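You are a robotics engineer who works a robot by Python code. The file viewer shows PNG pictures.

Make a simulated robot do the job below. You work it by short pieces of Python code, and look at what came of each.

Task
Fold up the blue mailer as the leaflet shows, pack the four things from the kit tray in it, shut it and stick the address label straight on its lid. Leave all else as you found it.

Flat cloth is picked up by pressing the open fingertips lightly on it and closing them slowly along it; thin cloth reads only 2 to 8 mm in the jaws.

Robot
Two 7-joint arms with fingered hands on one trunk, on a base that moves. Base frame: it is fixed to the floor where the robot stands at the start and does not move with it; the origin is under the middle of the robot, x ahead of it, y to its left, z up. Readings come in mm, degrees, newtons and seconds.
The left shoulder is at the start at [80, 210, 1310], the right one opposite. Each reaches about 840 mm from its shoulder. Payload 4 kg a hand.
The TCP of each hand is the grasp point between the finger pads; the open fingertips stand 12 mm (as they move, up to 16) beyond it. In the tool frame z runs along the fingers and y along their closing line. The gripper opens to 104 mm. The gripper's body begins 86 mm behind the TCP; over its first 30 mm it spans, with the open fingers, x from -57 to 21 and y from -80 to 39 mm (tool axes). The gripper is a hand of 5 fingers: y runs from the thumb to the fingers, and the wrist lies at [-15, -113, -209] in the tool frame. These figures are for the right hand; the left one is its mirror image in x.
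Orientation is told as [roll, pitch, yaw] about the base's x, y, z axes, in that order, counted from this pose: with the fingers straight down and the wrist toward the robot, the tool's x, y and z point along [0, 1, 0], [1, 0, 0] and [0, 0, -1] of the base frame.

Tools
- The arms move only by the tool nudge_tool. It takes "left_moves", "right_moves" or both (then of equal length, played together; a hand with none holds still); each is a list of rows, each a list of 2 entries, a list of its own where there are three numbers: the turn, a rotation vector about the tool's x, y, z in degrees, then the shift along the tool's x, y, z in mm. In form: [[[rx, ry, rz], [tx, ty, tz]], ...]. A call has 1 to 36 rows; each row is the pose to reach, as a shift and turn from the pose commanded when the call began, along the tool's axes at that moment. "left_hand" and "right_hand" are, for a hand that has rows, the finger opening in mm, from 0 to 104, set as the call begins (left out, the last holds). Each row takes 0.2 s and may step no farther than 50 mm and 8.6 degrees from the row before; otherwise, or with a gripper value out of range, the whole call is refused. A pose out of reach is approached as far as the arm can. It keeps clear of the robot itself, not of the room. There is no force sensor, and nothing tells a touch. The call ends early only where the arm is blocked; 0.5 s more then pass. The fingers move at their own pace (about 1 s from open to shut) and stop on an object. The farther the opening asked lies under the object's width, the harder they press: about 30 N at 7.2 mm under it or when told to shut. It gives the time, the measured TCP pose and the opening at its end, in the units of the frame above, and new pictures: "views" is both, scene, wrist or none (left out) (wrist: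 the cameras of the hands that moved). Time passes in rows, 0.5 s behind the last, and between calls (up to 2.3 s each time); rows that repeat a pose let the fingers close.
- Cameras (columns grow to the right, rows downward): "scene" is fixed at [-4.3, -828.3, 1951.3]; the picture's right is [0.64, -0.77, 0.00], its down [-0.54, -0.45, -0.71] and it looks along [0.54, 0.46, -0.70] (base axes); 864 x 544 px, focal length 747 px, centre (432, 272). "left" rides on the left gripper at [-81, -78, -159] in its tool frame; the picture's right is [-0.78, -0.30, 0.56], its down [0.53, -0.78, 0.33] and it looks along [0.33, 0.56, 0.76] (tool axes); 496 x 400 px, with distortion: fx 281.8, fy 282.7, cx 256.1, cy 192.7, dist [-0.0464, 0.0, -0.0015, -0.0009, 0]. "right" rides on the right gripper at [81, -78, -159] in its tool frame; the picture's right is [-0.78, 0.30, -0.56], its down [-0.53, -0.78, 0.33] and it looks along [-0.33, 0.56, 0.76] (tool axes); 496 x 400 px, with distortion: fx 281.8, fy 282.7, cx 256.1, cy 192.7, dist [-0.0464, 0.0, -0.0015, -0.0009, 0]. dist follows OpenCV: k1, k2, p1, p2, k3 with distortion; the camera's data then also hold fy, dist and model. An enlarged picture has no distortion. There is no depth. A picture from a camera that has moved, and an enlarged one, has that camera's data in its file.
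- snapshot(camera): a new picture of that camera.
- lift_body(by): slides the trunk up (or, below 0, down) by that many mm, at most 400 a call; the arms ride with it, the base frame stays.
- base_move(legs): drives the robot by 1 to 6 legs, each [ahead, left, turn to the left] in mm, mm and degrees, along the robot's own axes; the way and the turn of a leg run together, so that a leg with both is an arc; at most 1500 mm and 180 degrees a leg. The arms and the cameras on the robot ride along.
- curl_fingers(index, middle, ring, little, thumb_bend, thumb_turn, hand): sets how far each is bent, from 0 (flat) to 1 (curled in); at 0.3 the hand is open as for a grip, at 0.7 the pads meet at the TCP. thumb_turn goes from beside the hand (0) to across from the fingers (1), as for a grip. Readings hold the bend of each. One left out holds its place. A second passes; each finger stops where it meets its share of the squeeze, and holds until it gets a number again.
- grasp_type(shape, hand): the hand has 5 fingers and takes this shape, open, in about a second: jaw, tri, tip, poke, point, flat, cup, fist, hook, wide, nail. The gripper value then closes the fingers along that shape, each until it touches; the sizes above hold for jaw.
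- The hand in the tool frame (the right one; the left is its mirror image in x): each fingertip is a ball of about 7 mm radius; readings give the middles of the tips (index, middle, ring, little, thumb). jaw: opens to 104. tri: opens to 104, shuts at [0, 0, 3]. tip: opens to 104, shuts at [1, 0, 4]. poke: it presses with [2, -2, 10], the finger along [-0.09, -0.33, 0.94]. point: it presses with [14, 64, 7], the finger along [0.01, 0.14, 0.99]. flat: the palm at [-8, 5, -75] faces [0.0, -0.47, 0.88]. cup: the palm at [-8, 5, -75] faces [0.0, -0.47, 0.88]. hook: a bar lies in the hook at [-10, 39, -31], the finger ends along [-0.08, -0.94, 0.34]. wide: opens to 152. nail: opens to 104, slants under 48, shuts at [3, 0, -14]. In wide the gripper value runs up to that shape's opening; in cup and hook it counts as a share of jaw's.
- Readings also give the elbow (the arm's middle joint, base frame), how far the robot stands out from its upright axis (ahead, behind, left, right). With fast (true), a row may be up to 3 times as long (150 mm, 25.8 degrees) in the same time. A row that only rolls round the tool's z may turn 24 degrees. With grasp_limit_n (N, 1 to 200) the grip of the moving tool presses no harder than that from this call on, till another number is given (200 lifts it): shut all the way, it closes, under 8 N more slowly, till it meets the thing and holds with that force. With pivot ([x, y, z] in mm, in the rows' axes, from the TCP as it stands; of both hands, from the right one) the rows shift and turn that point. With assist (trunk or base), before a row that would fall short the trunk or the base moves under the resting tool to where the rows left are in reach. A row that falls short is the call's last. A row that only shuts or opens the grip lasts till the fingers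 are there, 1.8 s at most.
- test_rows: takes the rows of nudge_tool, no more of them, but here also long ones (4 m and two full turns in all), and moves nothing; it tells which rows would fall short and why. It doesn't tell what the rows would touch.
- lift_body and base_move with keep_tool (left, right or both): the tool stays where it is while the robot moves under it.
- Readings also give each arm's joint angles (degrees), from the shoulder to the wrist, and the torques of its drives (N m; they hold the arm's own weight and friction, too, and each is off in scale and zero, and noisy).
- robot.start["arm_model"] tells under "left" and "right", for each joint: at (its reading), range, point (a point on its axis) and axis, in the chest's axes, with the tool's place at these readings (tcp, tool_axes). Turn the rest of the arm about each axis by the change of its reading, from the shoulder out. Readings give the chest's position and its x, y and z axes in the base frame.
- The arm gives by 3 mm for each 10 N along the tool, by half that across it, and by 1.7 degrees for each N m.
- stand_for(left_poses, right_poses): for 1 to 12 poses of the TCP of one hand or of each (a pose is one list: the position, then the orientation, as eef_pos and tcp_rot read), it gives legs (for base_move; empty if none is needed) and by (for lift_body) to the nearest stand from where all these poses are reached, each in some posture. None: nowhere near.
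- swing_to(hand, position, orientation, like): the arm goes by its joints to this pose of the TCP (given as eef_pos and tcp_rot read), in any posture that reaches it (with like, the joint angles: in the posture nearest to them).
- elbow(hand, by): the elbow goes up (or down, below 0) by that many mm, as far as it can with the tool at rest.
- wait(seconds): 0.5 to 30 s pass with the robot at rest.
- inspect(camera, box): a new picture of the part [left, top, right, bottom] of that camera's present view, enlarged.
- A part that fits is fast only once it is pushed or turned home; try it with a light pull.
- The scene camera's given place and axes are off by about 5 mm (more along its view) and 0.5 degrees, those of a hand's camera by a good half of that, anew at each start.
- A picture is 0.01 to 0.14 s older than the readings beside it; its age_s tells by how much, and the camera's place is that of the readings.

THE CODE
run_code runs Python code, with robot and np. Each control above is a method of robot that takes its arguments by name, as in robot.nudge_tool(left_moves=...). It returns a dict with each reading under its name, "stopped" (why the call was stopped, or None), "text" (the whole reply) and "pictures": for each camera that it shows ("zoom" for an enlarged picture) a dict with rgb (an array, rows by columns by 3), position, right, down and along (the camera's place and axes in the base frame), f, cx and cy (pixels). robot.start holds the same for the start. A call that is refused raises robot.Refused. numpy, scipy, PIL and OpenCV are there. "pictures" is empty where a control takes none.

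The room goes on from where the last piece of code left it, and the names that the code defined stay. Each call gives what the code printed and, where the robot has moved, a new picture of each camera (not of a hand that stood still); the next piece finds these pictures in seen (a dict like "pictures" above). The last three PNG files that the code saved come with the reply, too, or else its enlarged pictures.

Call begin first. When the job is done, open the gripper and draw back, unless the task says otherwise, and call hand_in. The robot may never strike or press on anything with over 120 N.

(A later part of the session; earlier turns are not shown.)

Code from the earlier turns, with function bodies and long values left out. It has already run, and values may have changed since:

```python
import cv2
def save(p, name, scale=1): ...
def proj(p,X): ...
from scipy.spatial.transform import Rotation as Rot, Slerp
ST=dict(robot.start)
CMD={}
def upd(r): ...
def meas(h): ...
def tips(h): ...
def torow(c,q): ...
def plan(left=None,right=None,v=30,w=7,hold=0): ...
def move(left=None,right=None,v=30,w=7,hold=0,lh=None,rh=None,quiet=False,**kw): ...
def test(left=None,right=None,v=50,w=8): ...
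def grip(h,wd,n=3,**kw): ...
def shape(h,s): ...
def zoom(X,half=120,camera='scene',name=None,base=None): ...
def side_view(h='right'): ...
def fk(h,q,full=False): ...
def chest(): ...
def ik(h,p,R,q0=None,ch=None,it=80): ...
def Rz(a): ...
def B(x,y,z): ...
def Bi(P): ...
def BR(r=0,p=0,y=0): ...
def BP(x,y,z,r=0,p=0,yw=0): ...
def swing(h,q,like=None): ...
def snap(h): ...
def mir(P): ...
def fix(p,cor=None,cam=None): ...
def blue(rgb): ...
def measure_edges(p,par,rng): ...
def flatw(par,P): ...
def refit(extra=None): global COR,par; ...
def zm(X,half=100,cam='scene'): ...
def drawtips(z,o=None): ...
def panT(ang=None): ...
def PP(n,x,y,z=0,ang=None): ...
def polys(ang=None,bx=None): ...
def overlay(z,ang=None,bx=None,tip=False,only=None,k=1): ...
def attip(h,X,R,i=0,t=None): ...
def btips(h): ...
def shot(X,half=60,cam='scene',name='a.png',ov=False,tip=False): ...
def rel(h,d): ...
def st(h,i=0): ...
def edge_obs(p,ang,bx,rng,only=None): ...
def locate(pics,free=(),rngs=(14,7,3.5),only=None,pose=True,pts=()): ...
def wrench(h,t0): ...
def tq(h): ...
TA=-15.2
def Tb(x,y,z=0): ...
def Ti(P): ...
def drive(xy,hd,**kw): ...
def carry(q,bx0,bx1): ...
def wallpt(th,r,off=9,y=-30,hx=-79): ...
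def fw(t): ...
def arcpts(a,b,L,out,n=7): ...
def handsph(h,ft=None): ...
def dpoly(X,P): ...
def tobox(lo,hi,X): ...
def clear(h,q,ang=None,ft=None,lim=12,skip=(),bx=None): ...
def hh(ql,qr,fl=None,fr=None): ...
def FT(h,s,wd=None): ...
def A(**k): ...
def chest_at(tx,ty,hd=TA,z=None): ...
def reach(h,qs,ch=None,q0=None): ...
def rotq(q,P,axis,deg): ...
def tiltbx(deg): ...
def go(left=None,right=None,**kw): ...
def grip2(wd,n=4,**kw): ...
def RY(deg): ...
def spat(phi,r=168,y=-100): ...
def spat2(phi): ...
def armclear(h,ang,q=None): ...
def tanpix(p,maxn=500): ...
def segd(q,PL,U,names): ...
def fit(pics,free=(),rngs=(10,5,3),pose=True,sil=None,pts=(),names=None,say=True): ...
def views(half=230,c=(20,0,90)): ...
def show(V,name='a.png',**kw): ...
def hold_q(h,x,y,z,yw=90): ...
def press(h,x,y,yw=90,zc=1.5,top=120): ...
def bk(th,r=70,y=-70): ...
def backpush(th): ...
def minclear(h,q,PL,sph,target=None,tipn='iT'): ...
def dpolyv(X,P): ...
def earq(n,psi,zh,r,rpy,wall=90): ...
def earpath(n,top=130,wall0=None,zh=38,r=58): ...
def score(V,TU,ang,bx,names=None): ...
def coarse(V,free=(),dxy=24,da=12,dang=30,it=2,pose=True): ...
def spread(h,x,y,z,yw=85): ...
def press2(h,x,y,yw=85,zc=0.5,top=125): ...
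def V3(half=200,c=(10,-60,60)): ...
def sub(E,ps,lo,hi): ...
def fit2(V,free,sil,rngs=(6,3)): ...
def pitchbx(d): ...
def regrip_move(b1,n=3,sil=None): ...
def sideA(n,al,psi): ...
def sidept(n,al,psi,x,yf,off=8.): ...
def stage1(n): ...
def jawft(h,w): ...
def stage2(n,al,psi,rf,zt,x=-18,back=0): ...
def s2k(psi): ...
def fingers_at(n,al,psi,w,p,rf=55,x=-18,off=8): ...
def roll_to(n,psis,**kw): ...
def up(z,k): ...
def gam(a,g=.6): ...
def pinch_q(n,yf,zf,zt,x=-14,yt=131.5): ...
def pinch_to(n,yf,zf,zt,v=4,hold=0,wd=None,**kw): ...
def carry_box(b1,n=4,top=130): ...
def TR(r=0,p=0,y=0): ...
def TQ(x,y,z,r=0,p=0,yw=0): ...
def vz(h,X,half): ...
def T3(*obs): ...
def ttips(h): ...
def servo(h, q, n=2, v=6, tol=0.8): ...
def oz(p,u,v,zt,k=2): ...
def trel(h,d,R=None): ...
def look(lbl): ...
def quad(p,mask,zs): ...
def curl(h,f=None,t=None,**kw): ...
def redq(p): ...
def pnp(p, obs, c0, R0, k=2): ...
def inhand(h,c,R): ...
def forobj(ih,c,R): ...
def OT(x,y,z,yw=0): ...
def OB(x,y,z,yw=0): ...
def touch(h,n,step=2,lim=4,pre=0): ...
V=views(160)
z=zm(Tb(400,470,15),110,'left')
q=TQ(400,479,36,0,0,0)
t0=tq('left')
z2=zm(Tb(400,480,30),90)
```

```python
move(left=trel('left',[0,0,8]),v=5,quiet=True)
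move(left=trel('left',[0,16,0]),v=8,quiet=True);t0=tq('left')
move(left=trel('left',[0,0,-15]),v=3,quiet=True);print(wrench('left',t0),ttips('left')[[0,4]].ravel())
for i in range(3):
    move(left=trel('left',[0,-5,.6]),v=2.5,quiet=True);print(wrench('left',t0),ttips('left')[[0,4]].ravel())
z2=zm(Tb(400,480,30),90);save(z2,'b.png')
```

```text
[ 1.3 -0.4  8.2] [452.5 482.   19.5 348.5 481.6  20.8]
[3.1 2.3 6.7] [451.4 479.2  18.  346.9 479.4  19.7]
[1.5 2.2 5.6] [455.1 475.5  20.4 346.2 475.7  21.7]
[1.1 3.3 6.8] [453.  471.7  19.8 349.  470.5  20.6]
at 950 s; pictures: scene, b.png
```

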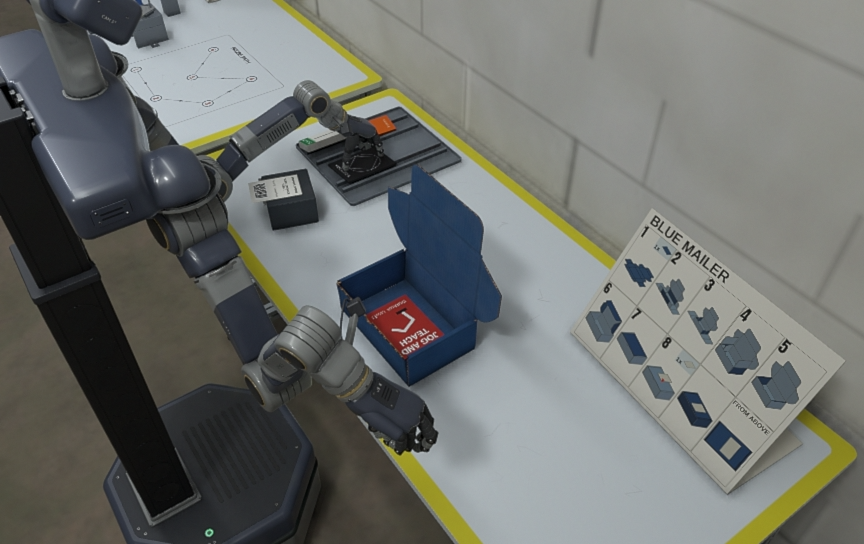

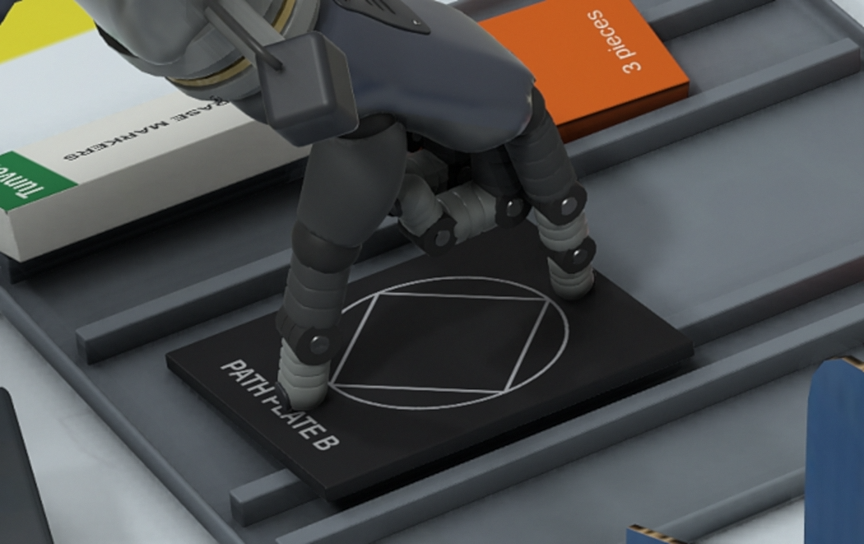

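```python
for i in range(4):
    move(left=trel('left',[0,-6,.4]),v=3,quiet=True);print(wrench('left',t0),ttips('left')[[0,4]].ravel())
z2=zm(Tb(400,460,30),90);save(z2,'b.png')
```

```text
[-0.4  3.   7.4] [455.3 462.3  21.5 350.6 463.1  22.2]
[0.6 3.6 8.8] [453.6 457.5  21.6 350.  458.2  21.4]
[1.2 3.6 6.8] [453.3 451.   21.8 349.2 450.4  22.6]
[0.1 2.8 8.8] [454.7 445.   22.3 348.2 444.9  23.7]
at 954 s; pictures: scene, left, b.png
```

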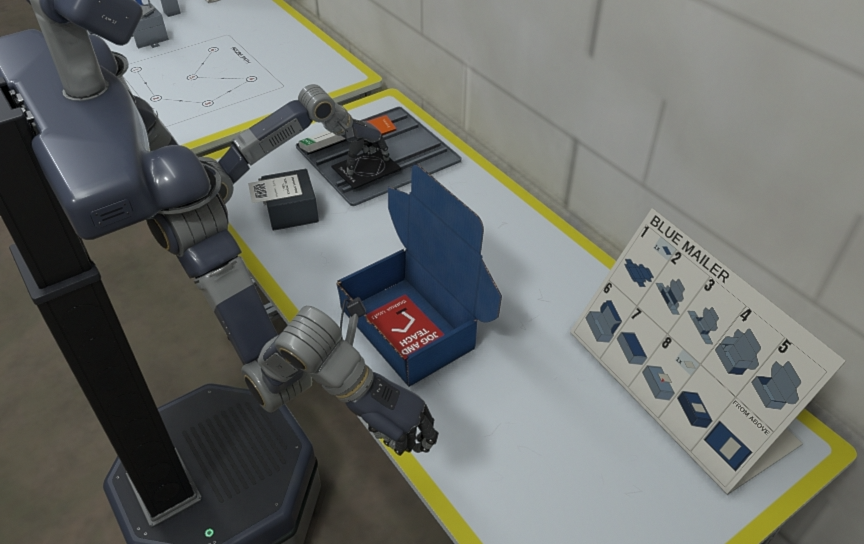

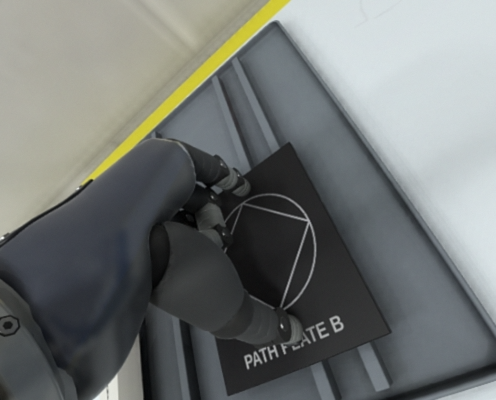

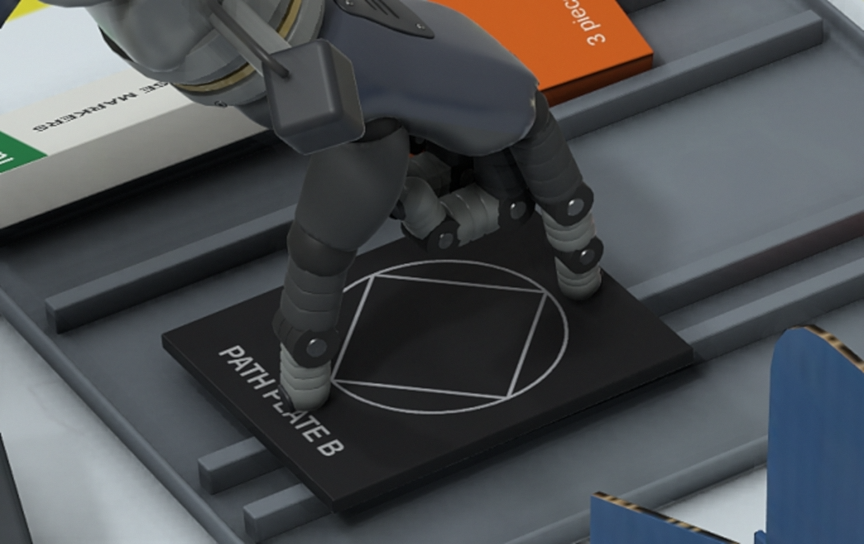

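```python
move(left=trel('left',[0,-17,0]),v=3,quiet=True);print(wrench('left',t0),ttips('left')[[0,4]].ravel())
move(left=trel('left',[0,2,12]),v=4,quiet=True)
go(left=TQ(390,450,90,0,0,0),v=20,quiet=True)
z=zm(Tb(400,435,18),110,'left');save(z,'a.png',2);z2=zm(Tb(400,450,30),90);save(z2,'b.png')
```

```text
[-0.2  1.8  8.3] [452.9 427.5  23.3 347.9 426.5  23. ]
at 958 s; pictures: scene, left, a.png, b.png
```

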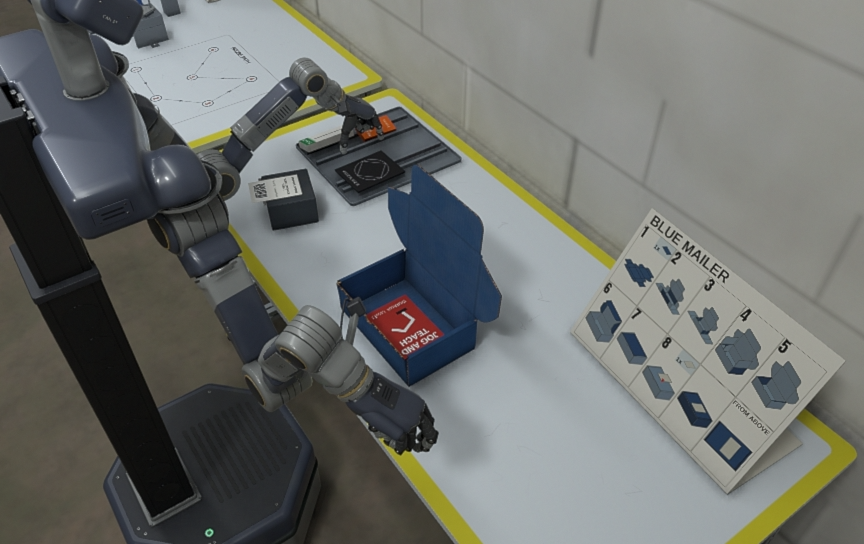

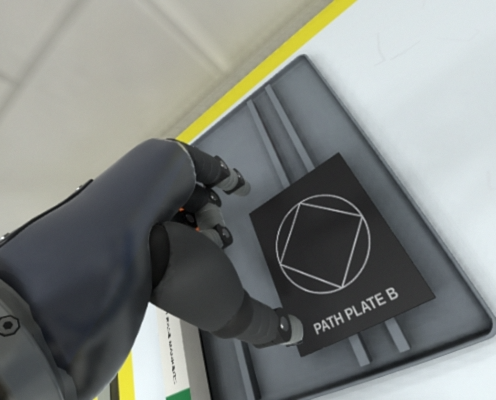

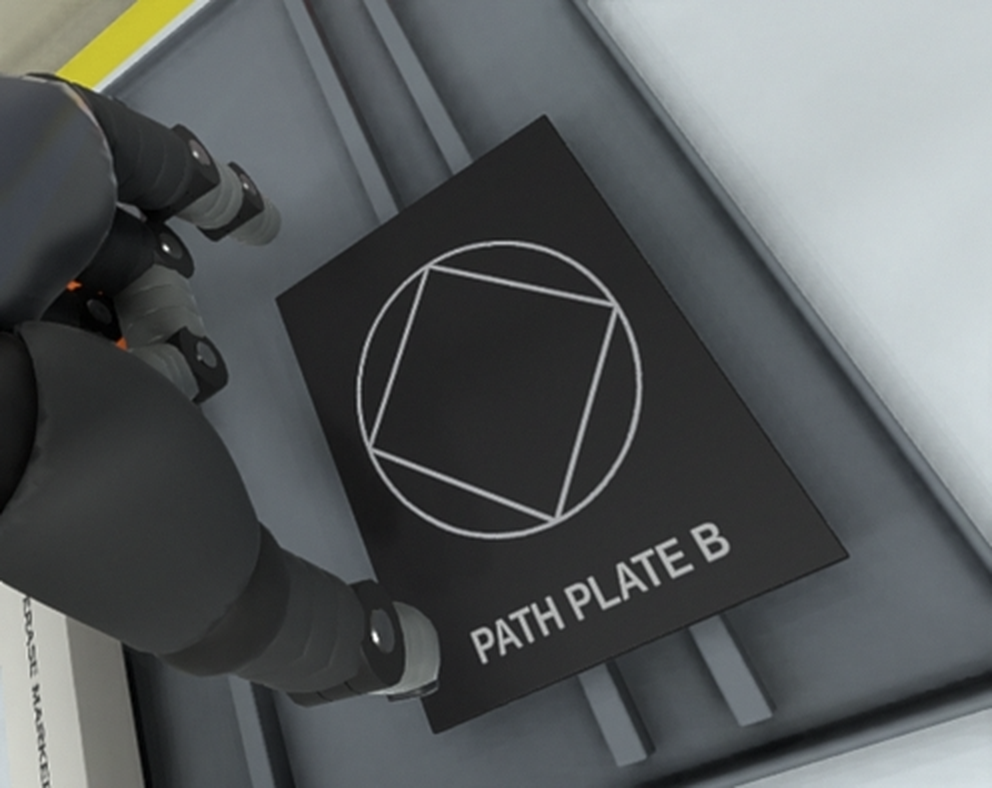

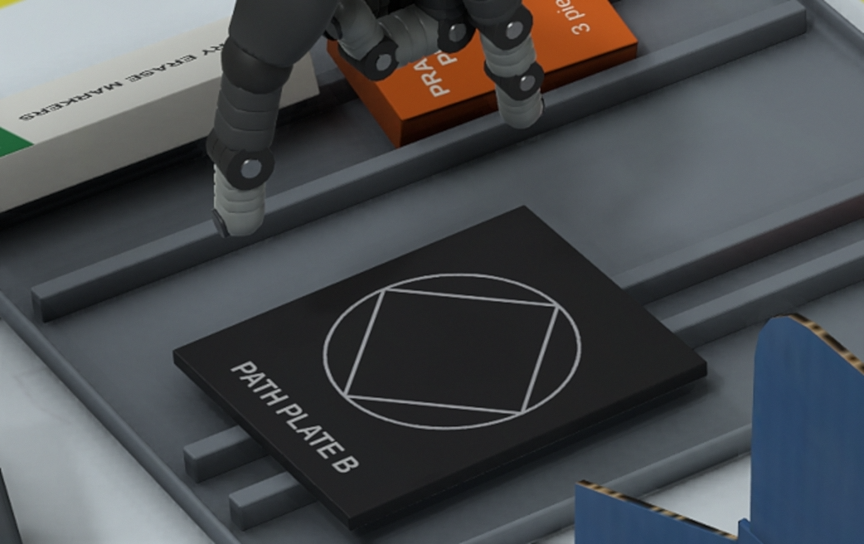

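```python
PC=[oz(z,545,115,20),oz(z,848,556,20),oz(z,433,731,20),oz(z,275,299,20)];print(PC)
shape('left','jaw')
go(left=TQ(390,450,150,-25,0,-29),v=30,quiet=True)
ims=[]
def look(lbl):
    p=meas('left')[0];zz=zm(p+meas('left')[1]@[0,5,-30],58);im=zz['rgb'][:,60:-60].copy();cv2.putText(im,lbl,(10,30),0,1,(255,0,0),2)
    o=proj(zz,[p,p+meas('left')[1]@[0,0,-40]])-[60,0];cv2.line(im,tuple(map(int,o[0])),tuple(map(int,o[1])),(0,255,255),1);ims.append(im)
for f,t in((.28,.38),(.26,.35),(.24,.33),(.22,.31)):
    curl('left',f=f,t=t);look('f%.2f t%.2f'%(f,t))
save(np.vstack([np.hstack(ims[:2]),np.hstack(ims[2:])]),'a.png')
```

```text
[array([467.5, 380.9,  20. ]), array([329.5, 378.5,  20. ]), array([328.3, 486.9,  20. ]), array([465.7, 489.4,  20. ])]
[[-6.0, 60.0, 3.0], [11.0, 64.0, 3.0], [29.0, 62.0, -2.0], [44.0, 55.0, -19.0], [-2.0, -50.0, 3.0]] [0.3, 0.28, 0.28, 0.3, 0.43, 0.97] 92.9
[[-7.0, 64.0, 0.0], [11.0, 64.0, 5.0], [28.0, 65.0, -2.0], [44.0, 60.0, -22.0], [-2.0, -53.0, 4.0]] [0.26, 0.26, 0.26, 0.26, 0.32, 0.97] 103.3
[[-7.0, 66.0, 0.0], [10.0, 69.0, 3.0], [28.0, 68.0, -4.0], [44.0, 61.0, -22.0], [-0.0, -57.0, 2.0]] [0.25, 0.24, 0.24, 0.25, 0.33, 0.97] 107.5
[[-7.0, 69.0, -2.0], [11.0, 72.0, 2.0], [28.0, 72.0, -4.0], [46.0, 63.0, -24.0], [0.0, -58.0, 2.0]] [0.22, 0.22, 0.22, 0.21, 0.33, 0.98] 112.9
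at 965 s; pictures: scene, left, a.png
```

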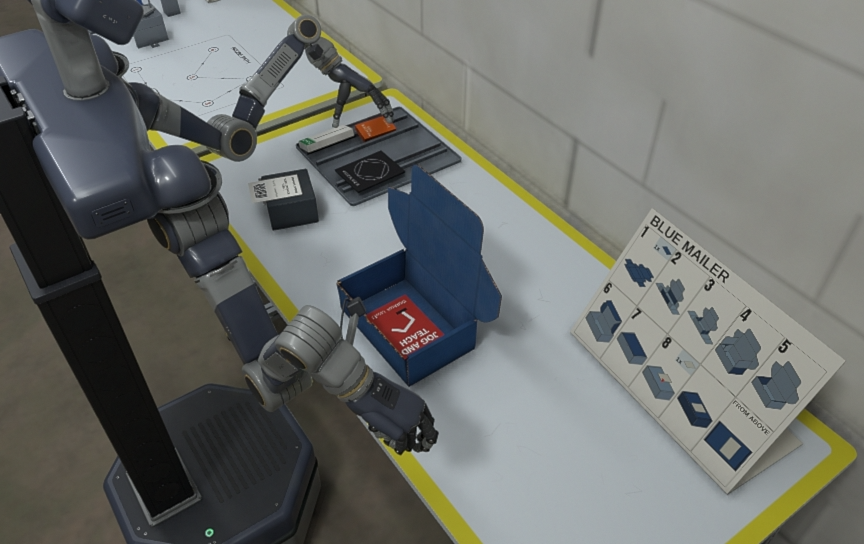

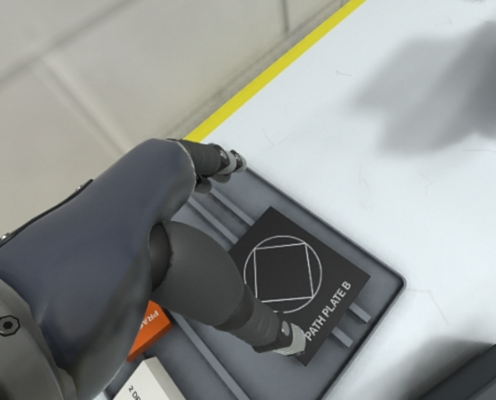

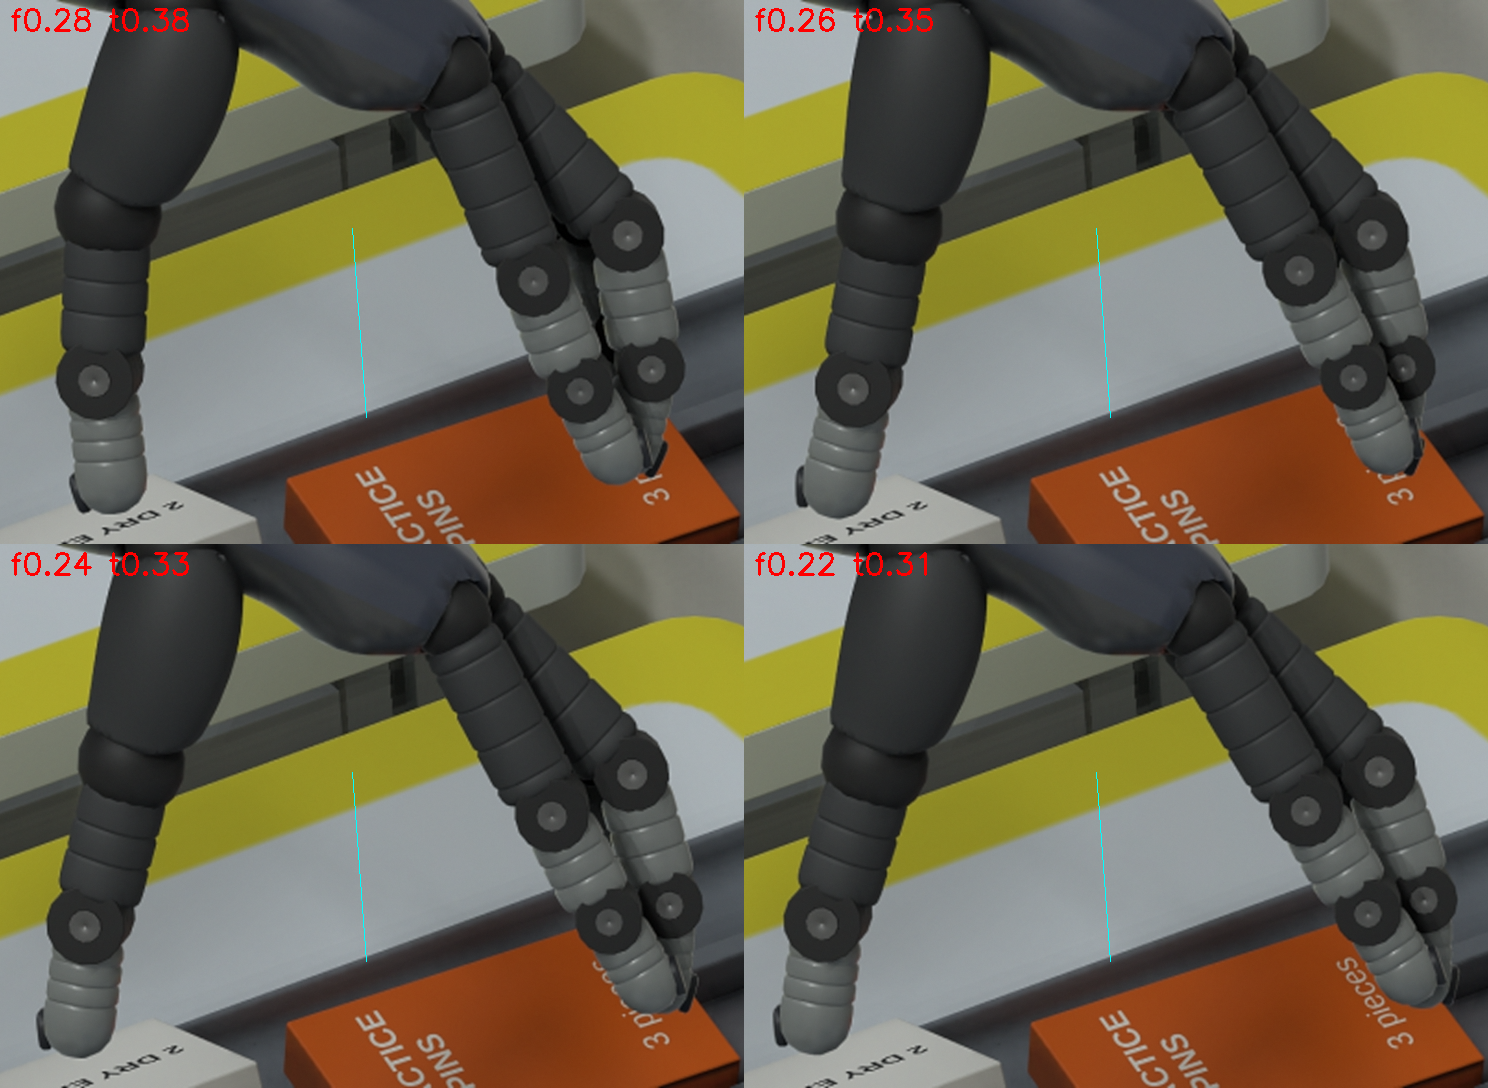

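```python
curl('left',middle=.22,index=.185,ring=.215,little=.2,t=.3)
Rg=TR(0,0,-95.5)
def gp(z,dy=0): return attip('left',Tb(398.5,368.5+dy,z),Rg,i=1)
print(reach('left',[gp(100),gp(13)]),reach('left',[gp(100),gp(13)],chest_at(-170,275)))
move(left=TQ(370,450,130,0,0,-50),v=30,quiet=True)
drive(Tb(-165,275)[:2],TA)
go(left=[gp(110),gp(40)],v=25);print(servo('left',gp(40)));print(ttips('left'))
z=zm(Tb(400,435,18),110,'left');save(z,'a.png',2);z2=zm(Tb(400,440,40),90);save(z2,'b.png')
```

```text
[[-8.0, 73.0, -4.0], [11.0, 72.0, 2.0], [30.0, 73.0, -4.0], [46.0, 62.0, -22.0], [-1.0, -59.0, 2.0]] [0.19, 0.22, 0.21, 0.23, 0.33, 0.97] 117.9
[(0.0, 21, 28), (0.0, 13, 15)] [(0.0, 26, 51), (0.0, 32, 43)]
robot [469.1, 248.0, -15.0] [-168.5  273.4]
left at [1056.3  265.8  845.6] err [-0.5  3.1  1.2] rot err 0.1 grip 118.2 q [  10.   50.   -4.   52.   41. -106.  -93.]
[0.5 0.2 0.1]
[[379.6 368.3  46.5]
 [398.1 368.2  39.8]
 [416.6 367.3  46. ]
 [434.5 374.7  64.3]
 [399.4 499.8  39.7]]
at 972 s; pictures: scene, right, left, a.png, b.png
```

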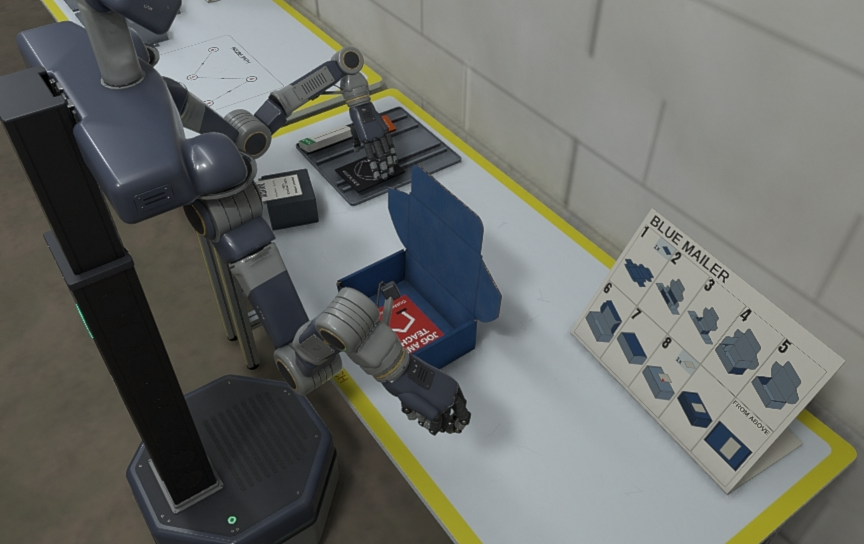

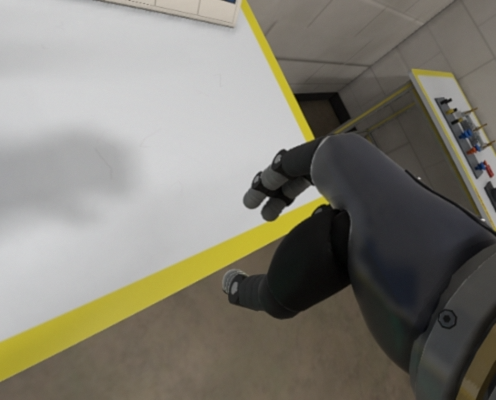

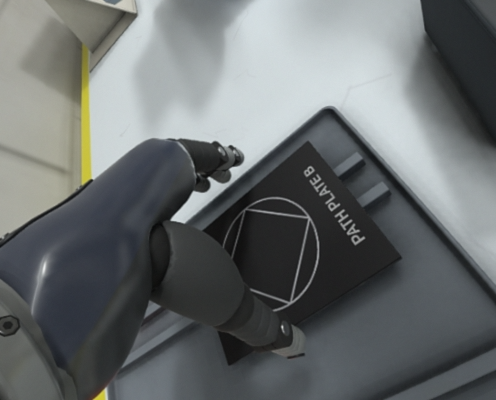

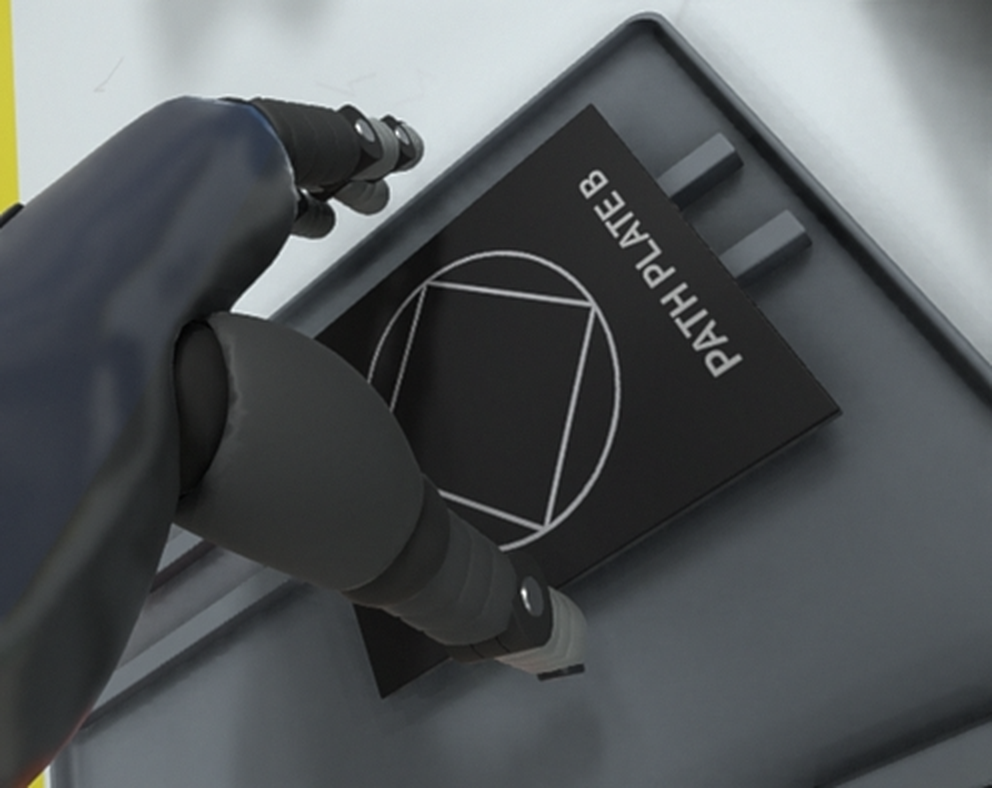

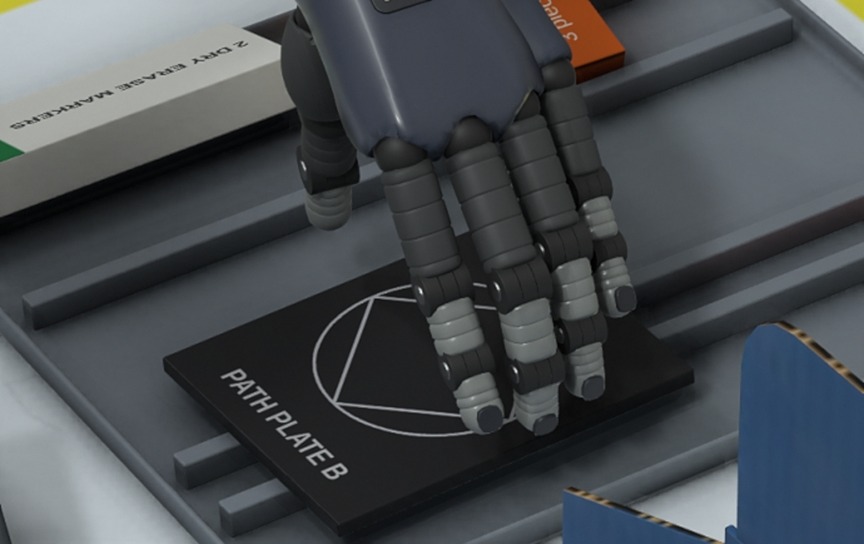

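```python
print(oz(z,591,104,20),oz(z,838,409,20),oz(z,384,696,20))
t0=tq('left')
move(left=trel('left',[1,0,-20]),v=6,quiet=True);print(wrench('left',t0),ttips('left')[[0,1,2,4]].ravel())
move(left=trel('left',[0,0,-7]),v=3,quiet=True);print(wrench('left',t0),ttips('left')[[0,1,2,4]].ravel())
curl('left',t=.55)
print(wrench('left',t0),ttips('left')[[0,1,2,4]].ravel())
z=zm(Tb(400,435,18),110,'left');save(z,'a.png',2);z2=zm(Tb(400,440,30),80);save(z2,'b.png')
```

```text
[330.4 377.7  20. ] [328.7 486.1  20. ] [466.2 488.5  20. ]
[0.1 0.6 0.6] [381.7 368.6  26.  400.2 368.4  19.3 418.7 367.5  25.5 401.7 500.1  19.2]
[-0.5  0.6  0.5] [382.8 369.7  21.3 401.2 369.5  14.6 419.7 368.6  20.8 402.6 501.2  14.5]
[[-8.0, 75.0, -7.0], [11.0, 72.0, 0.0], [29.0, 72.0, -4.0], [46.0, 62.0, -23.0], [-1.0, -48.0, 4.0]] [0.17, 0.22, 0.21, 0.21, 0.33, 0.99] 109.7
[ 0.2 -0.1  0.8] [381.9 368.2  23.1 401.6 369.2  16.2 419.6 368.3  20.7 401.5 490.   12.8]
at 976 s; pictures: scene, left, a.png, b.png
```

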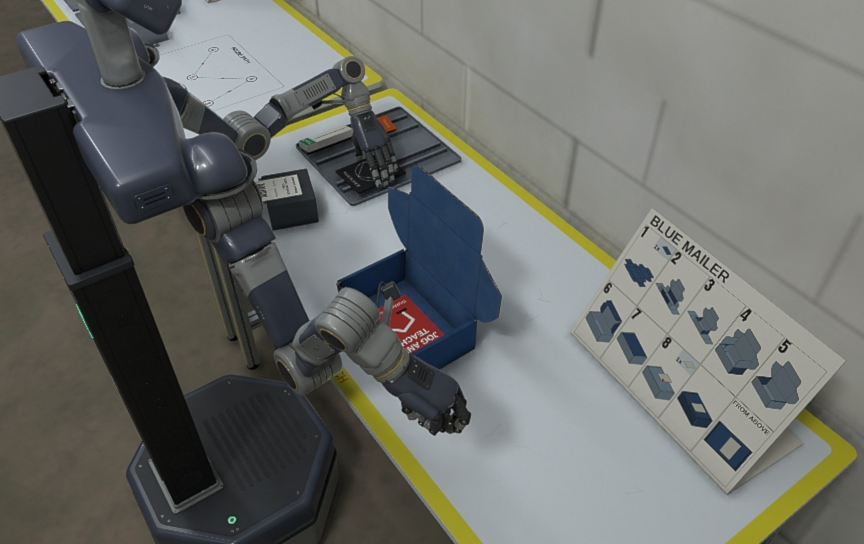

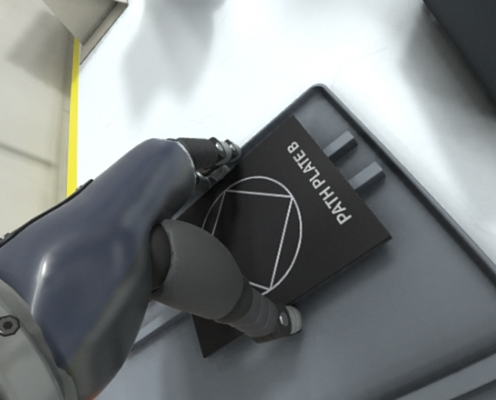

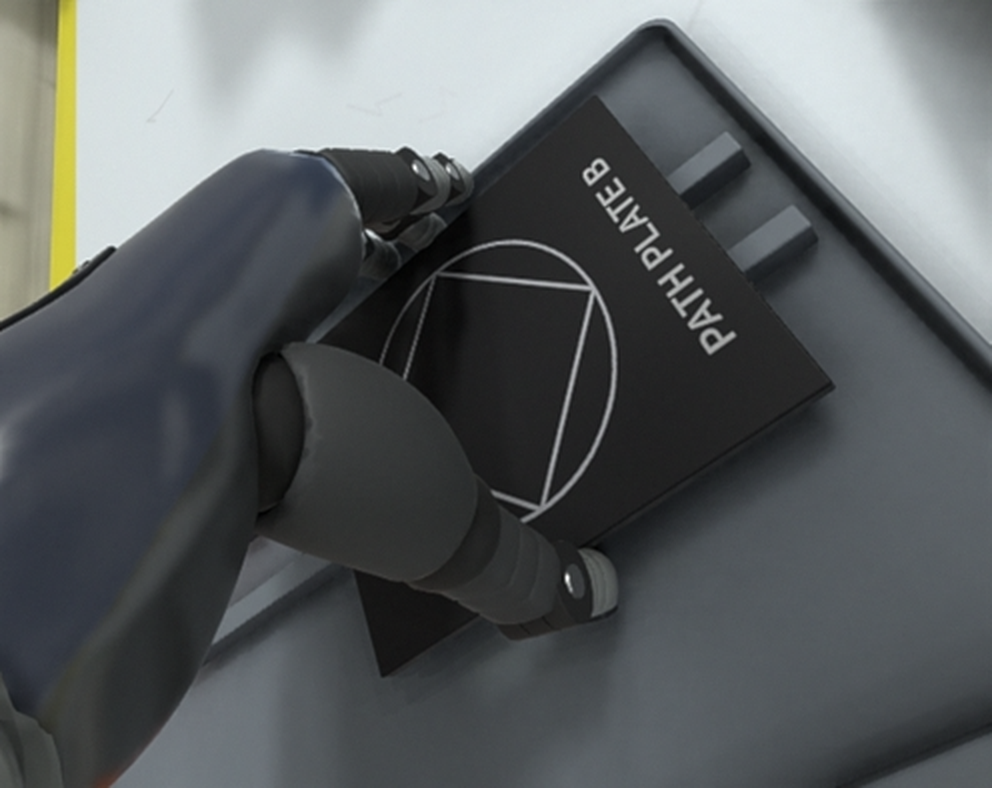

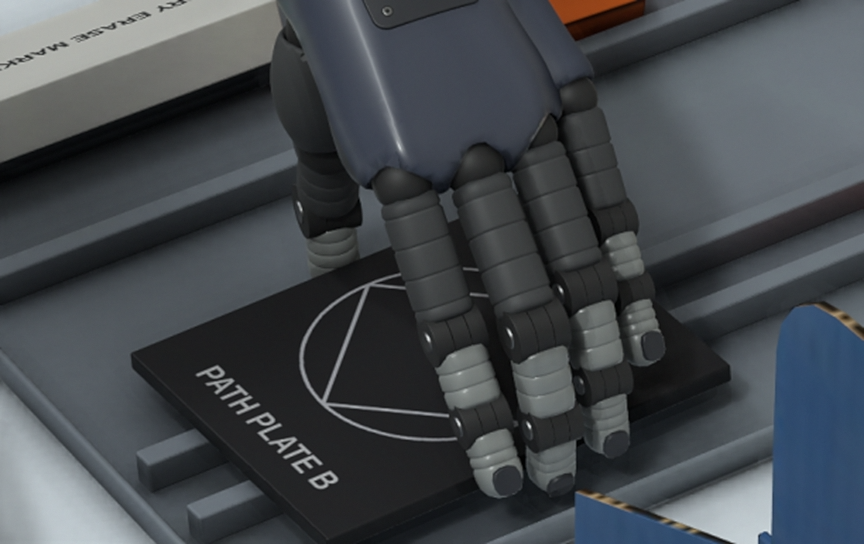

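```python
for dz in(6,10):
    move(left=trel('left',[0,0,dz]),v=2,quiet=True);print(ST['left_grip_width'],wrench('left',t0),ttips('left')[[0,1,2,4]].ravel())
p0=snap('left');upd(robot.wait(seconds=5));p1=snap('left')
def dk(p): return cv2.GaussianBlur(p['rgb'].mean(2),(0,0),.7)
im=np.stack([dk(p0),dk(p1),dk(p1)],-1).clip(0,255).astype(np.uint8);save(gam(cv2.resize(im,None,fx=2,fy=2)),'c.png')
z=zm(Tb(400,435,34),110,'left');save(z,'a.png',2);z2=zm(Tb(400,440,40),80);save(z2,'b.png')
```

```text
108.9 [0.1 0.3 0. ] [382.  368.4  27.3 402.2 371.1  20.3 419.8 368.3  26.8 401.3 491.5  19.9]
108.9 [ 0.2 -0.  -1.2] [380.6 367.5  36.2 400.8 370.2  29.2 418.4 367.4  35.7 399.9 490.6  28.8]
at 984 s; pictures: scene, left, c.png, a.png, b.png
```

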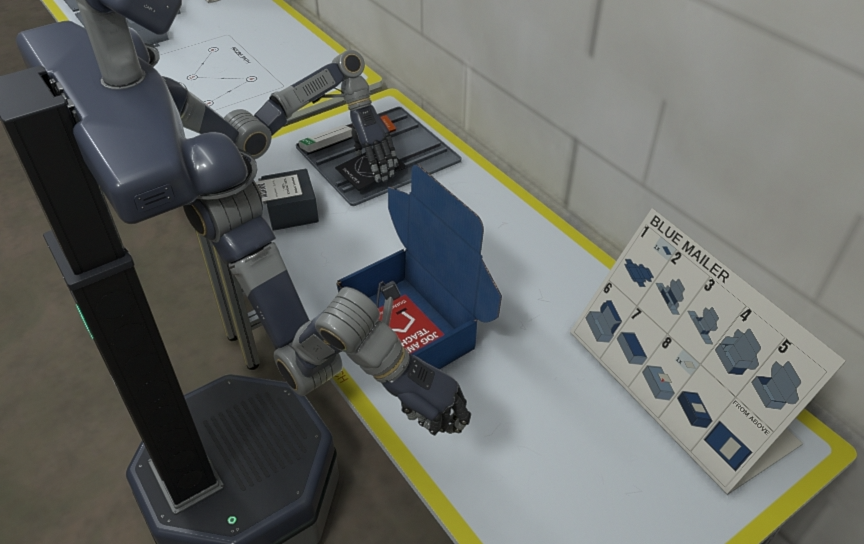

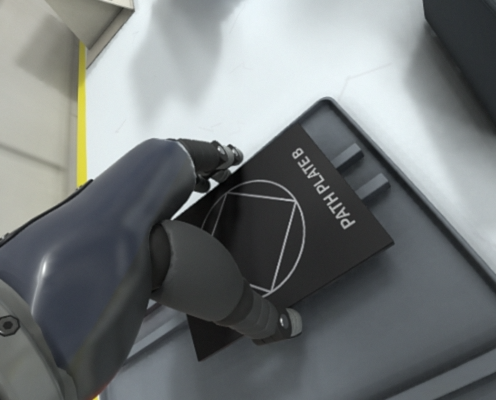

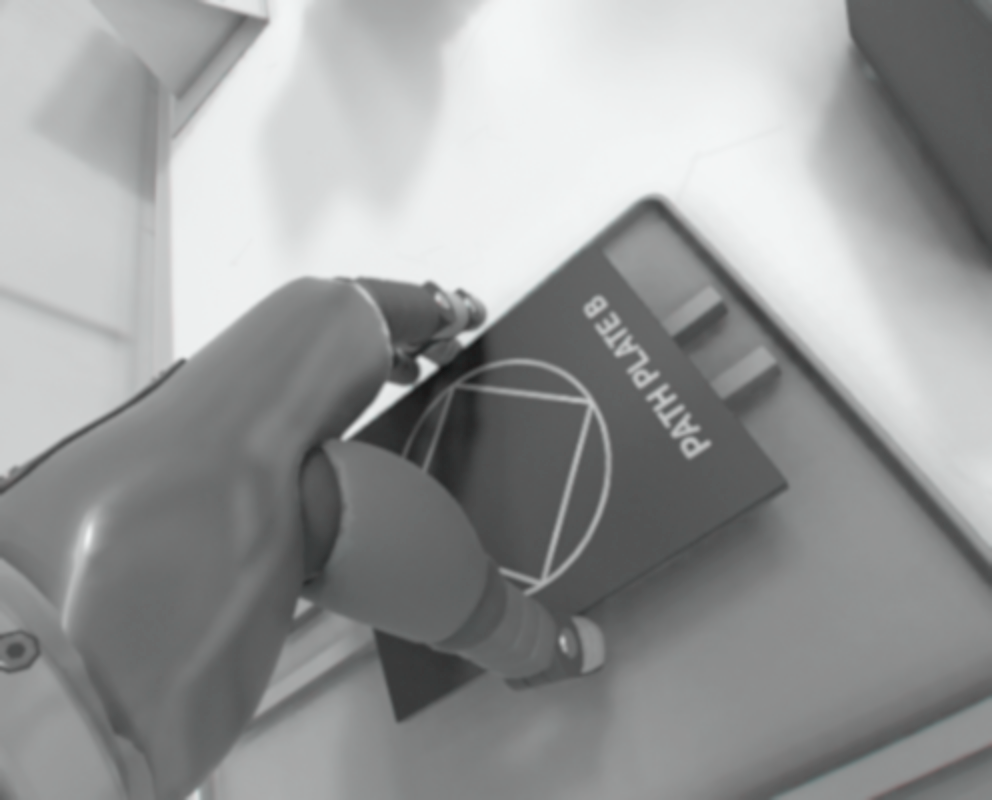

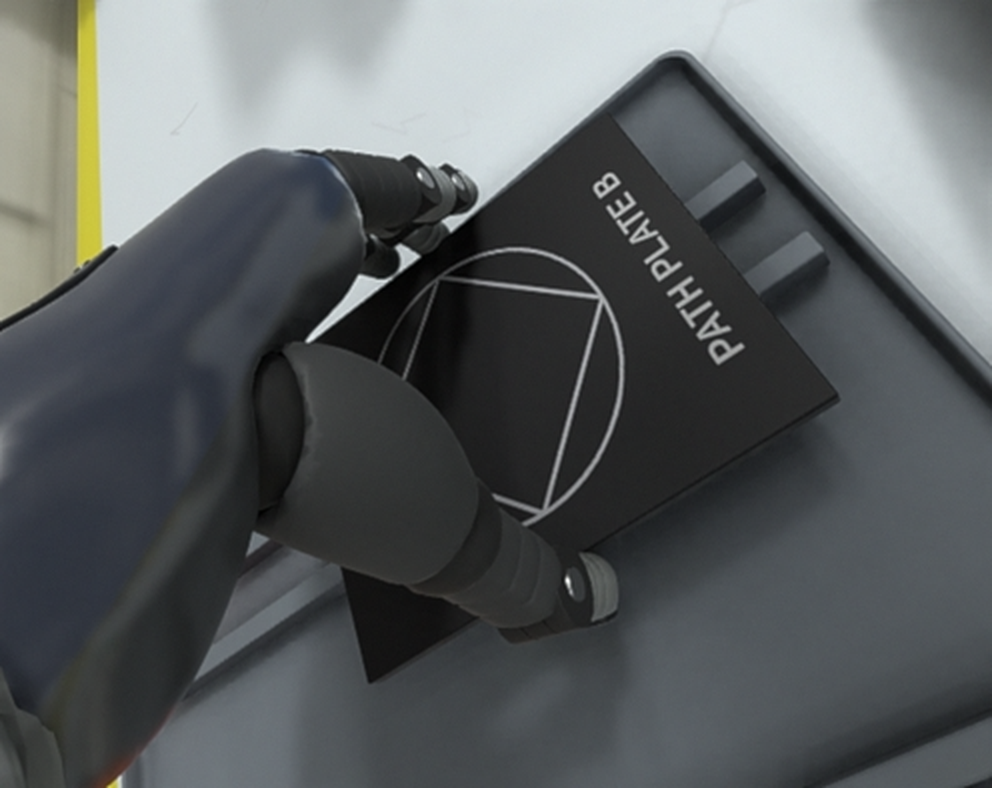

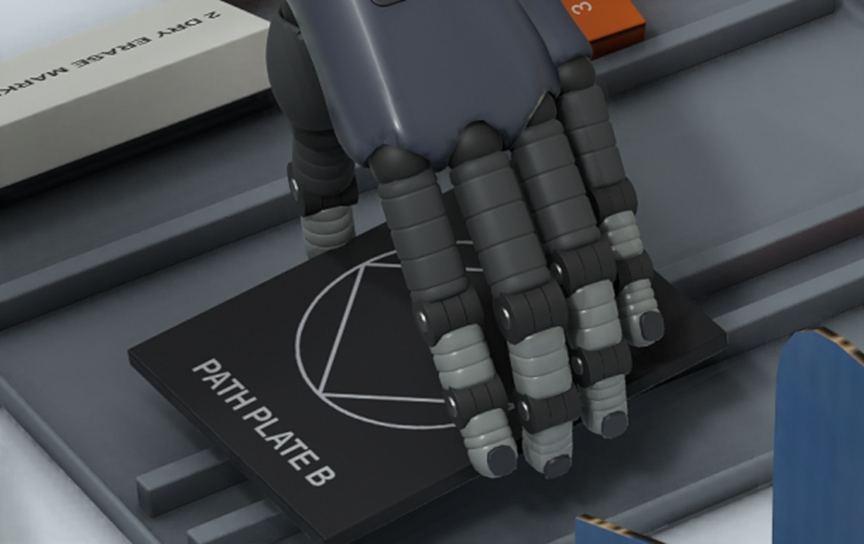

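```python
PO=[(-69,-54.3,0),(-69,54.3,0),(69,54.3,0)]
c_,R_=pnp(z,[(PO[0],608,112),(PO[1],836,393),(PO[2],370,680)],Tb(397,430,33),Rz(TA));print(Ti(c_),Rot.from_matrix(Rz(TA).T@R_).as_euler('xyz',degrees=True))
move(left=trel('left',[0,0,-14.5]),v=3,quiet=True);print(wrench('left',t0),ttips('left')[[0,1,2,4]].ravel())
curl('left',t=.32)
curl('left',middle=.235,index=.205,ring=.23)
move(left=trel('left',[-1.5,0,-2.5]),v=3,quiet=True);print(wrench('left',t0),ttips('left')[[0,1,2,4]].ravel())
z=zm(Tb(400,435,18),110,'left');save(z,'a.png',2)
```

```text
pnp [ 0.2 -1.6  0.5 -0.2 -4.5  0.5] res 0.00
[397.6 428.5  33.5] [ 0.9 -4.4  0.5]
[-0.3  0.2 -0.8] [382.6 367.4  23.2 402.7 370.1  16.2 420.4 367.4  22.7 401.9 490.6  15.8]
[[-8.0, 75.0, -5.0], [11.0, 73.0, 1.0], [29.0, 72.0, -4.0], [46.0, 62.0, -23.0], [2.0, -56.0, 2.0]] [0.18, 0.22, 0.21, 0.21, 0.33, 0.98] 116.2
[[-8.0, 74.0, -5.0], [11.0, 71.0, 2.0], [29.0, 70.0, -3.0], [46.0, 62.0, -23.0], [-0.0, -57.0, 2.0]] [0.19, 0.23, 0.23, 0.21, 0.33, 0.98] 116.7
[-0.   0.2  0.6] [379.9 371.   19.6 397.3 370.1  13.4 415.5 369.7  18.9 398.9 498.1  14.4]
at 988 s; pictures: scene, left, a.png
```

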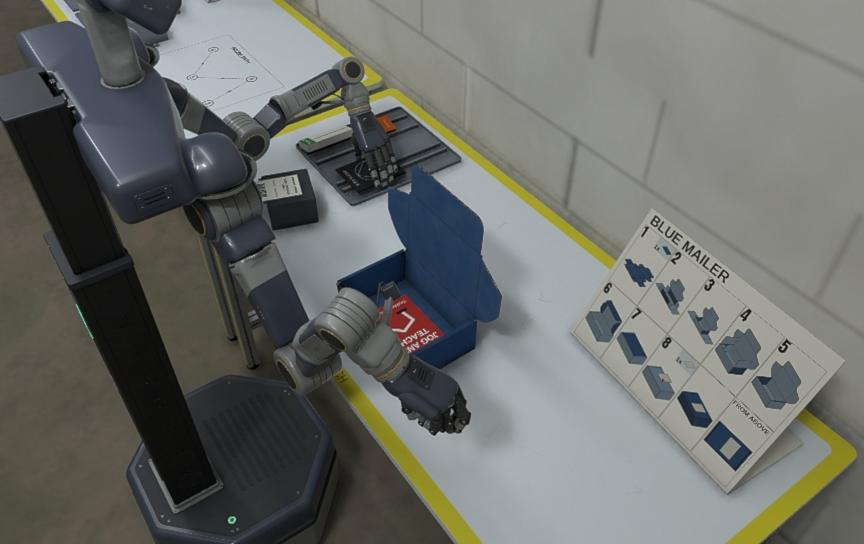

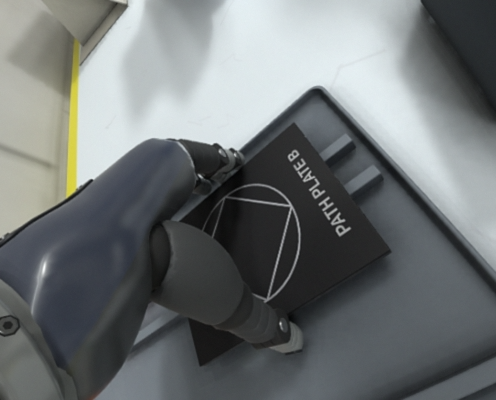

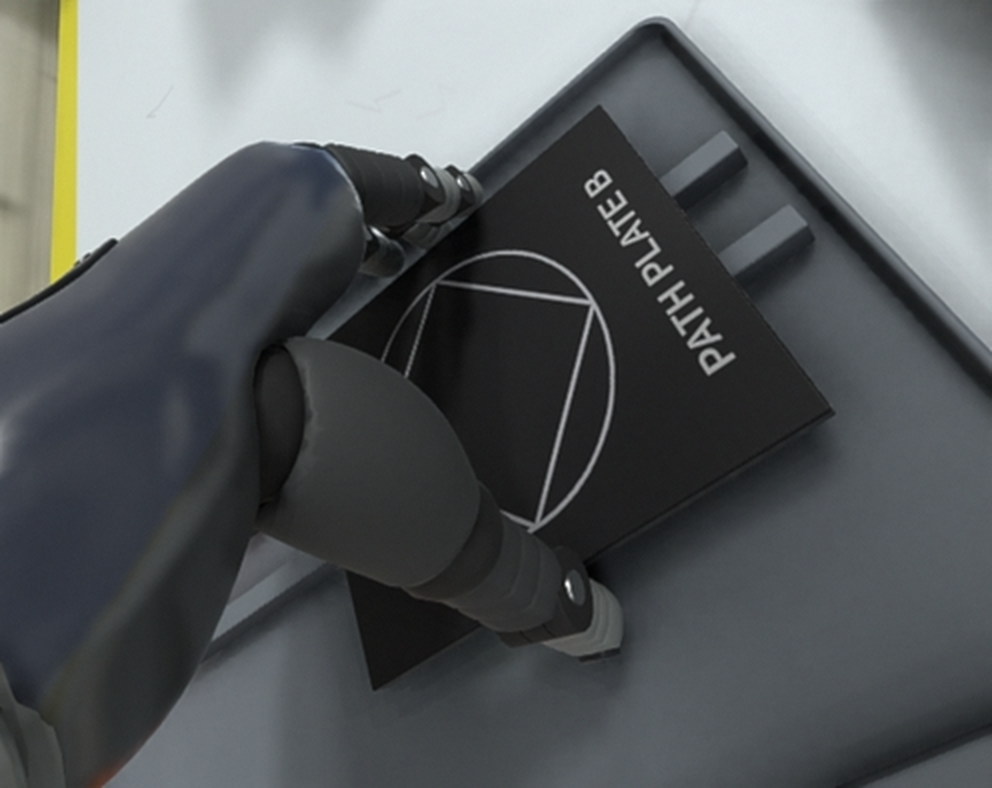

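```python
q=rotq(CMD['left'],tips('left')[4],Rz(TA)@[1,0,0],1.1);move(left=q,v=2,w=.6,quiet=True);print(wrench('left',t0),ttips('left')[[0,1,2,4]].ravel())
curl('left',t=.55,index=.215,ring=.24)
print(wrench('left',t0),ttips('left')[[0,1,2,4]].ravel())
p0=snap('left')
for dz in(6,14):
    move(left=trel('left',[0,0,dz]),v=2,quiet=True);print(ST['left_grip_width'],wrench('left',t0),ttips('left')[[0,1,2,4]].ravel())
upd(robot.wait(seconds=3));p1=snap('left')
im=np.stack([dk(p0),dk(p1),dk(p1)],-1).clip(0,255).astype(np.uint8);save(gam(cv2.resize(im,None,fx=2,fy=2)),'c.png')
z=zm(Tb(400,435,38),110,'left');save(z,'a.png',2);z2=zm(Tb(400,440,40),80);save(z2,'b.png')
```

```text
[-0.   0.5  1.7] [381.4 368.8  16.  400.3 369.9   9.8 418.4 369.4  15.3 402.1 497.9  13.5]
[[-8.0, 69.0, -2.0], [11.0, 70.0, 1.0], [28.0, 66.0, -2.0], [46.0, 62.0, -23.0], [-2.0, -52.0, 3.0]] [0.21, 0.25, 0.25, 0.21, 0.33, 0.97] 106.5
[-0.4 -1.3  3.7] [379.8 371.2  15.7 399.2 368.8  12.7 416.1 370.4  16.  397.6 491.6  12.7]
93.6 [0.  1.  1.9] [381.9 373.8  21.1 400.4 369.7  16.6 418.5 370.1  22.3 397.7 482.3  16.4]
94.6 [-0.   0.6 -0.5] [379.4 371.   34.1 398.4 370.4  28.5 416.5 371.   33.5 395.3 479.7  29. ]
at 996 s; pictures: scene, left, c.png, a.png, b.png
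```

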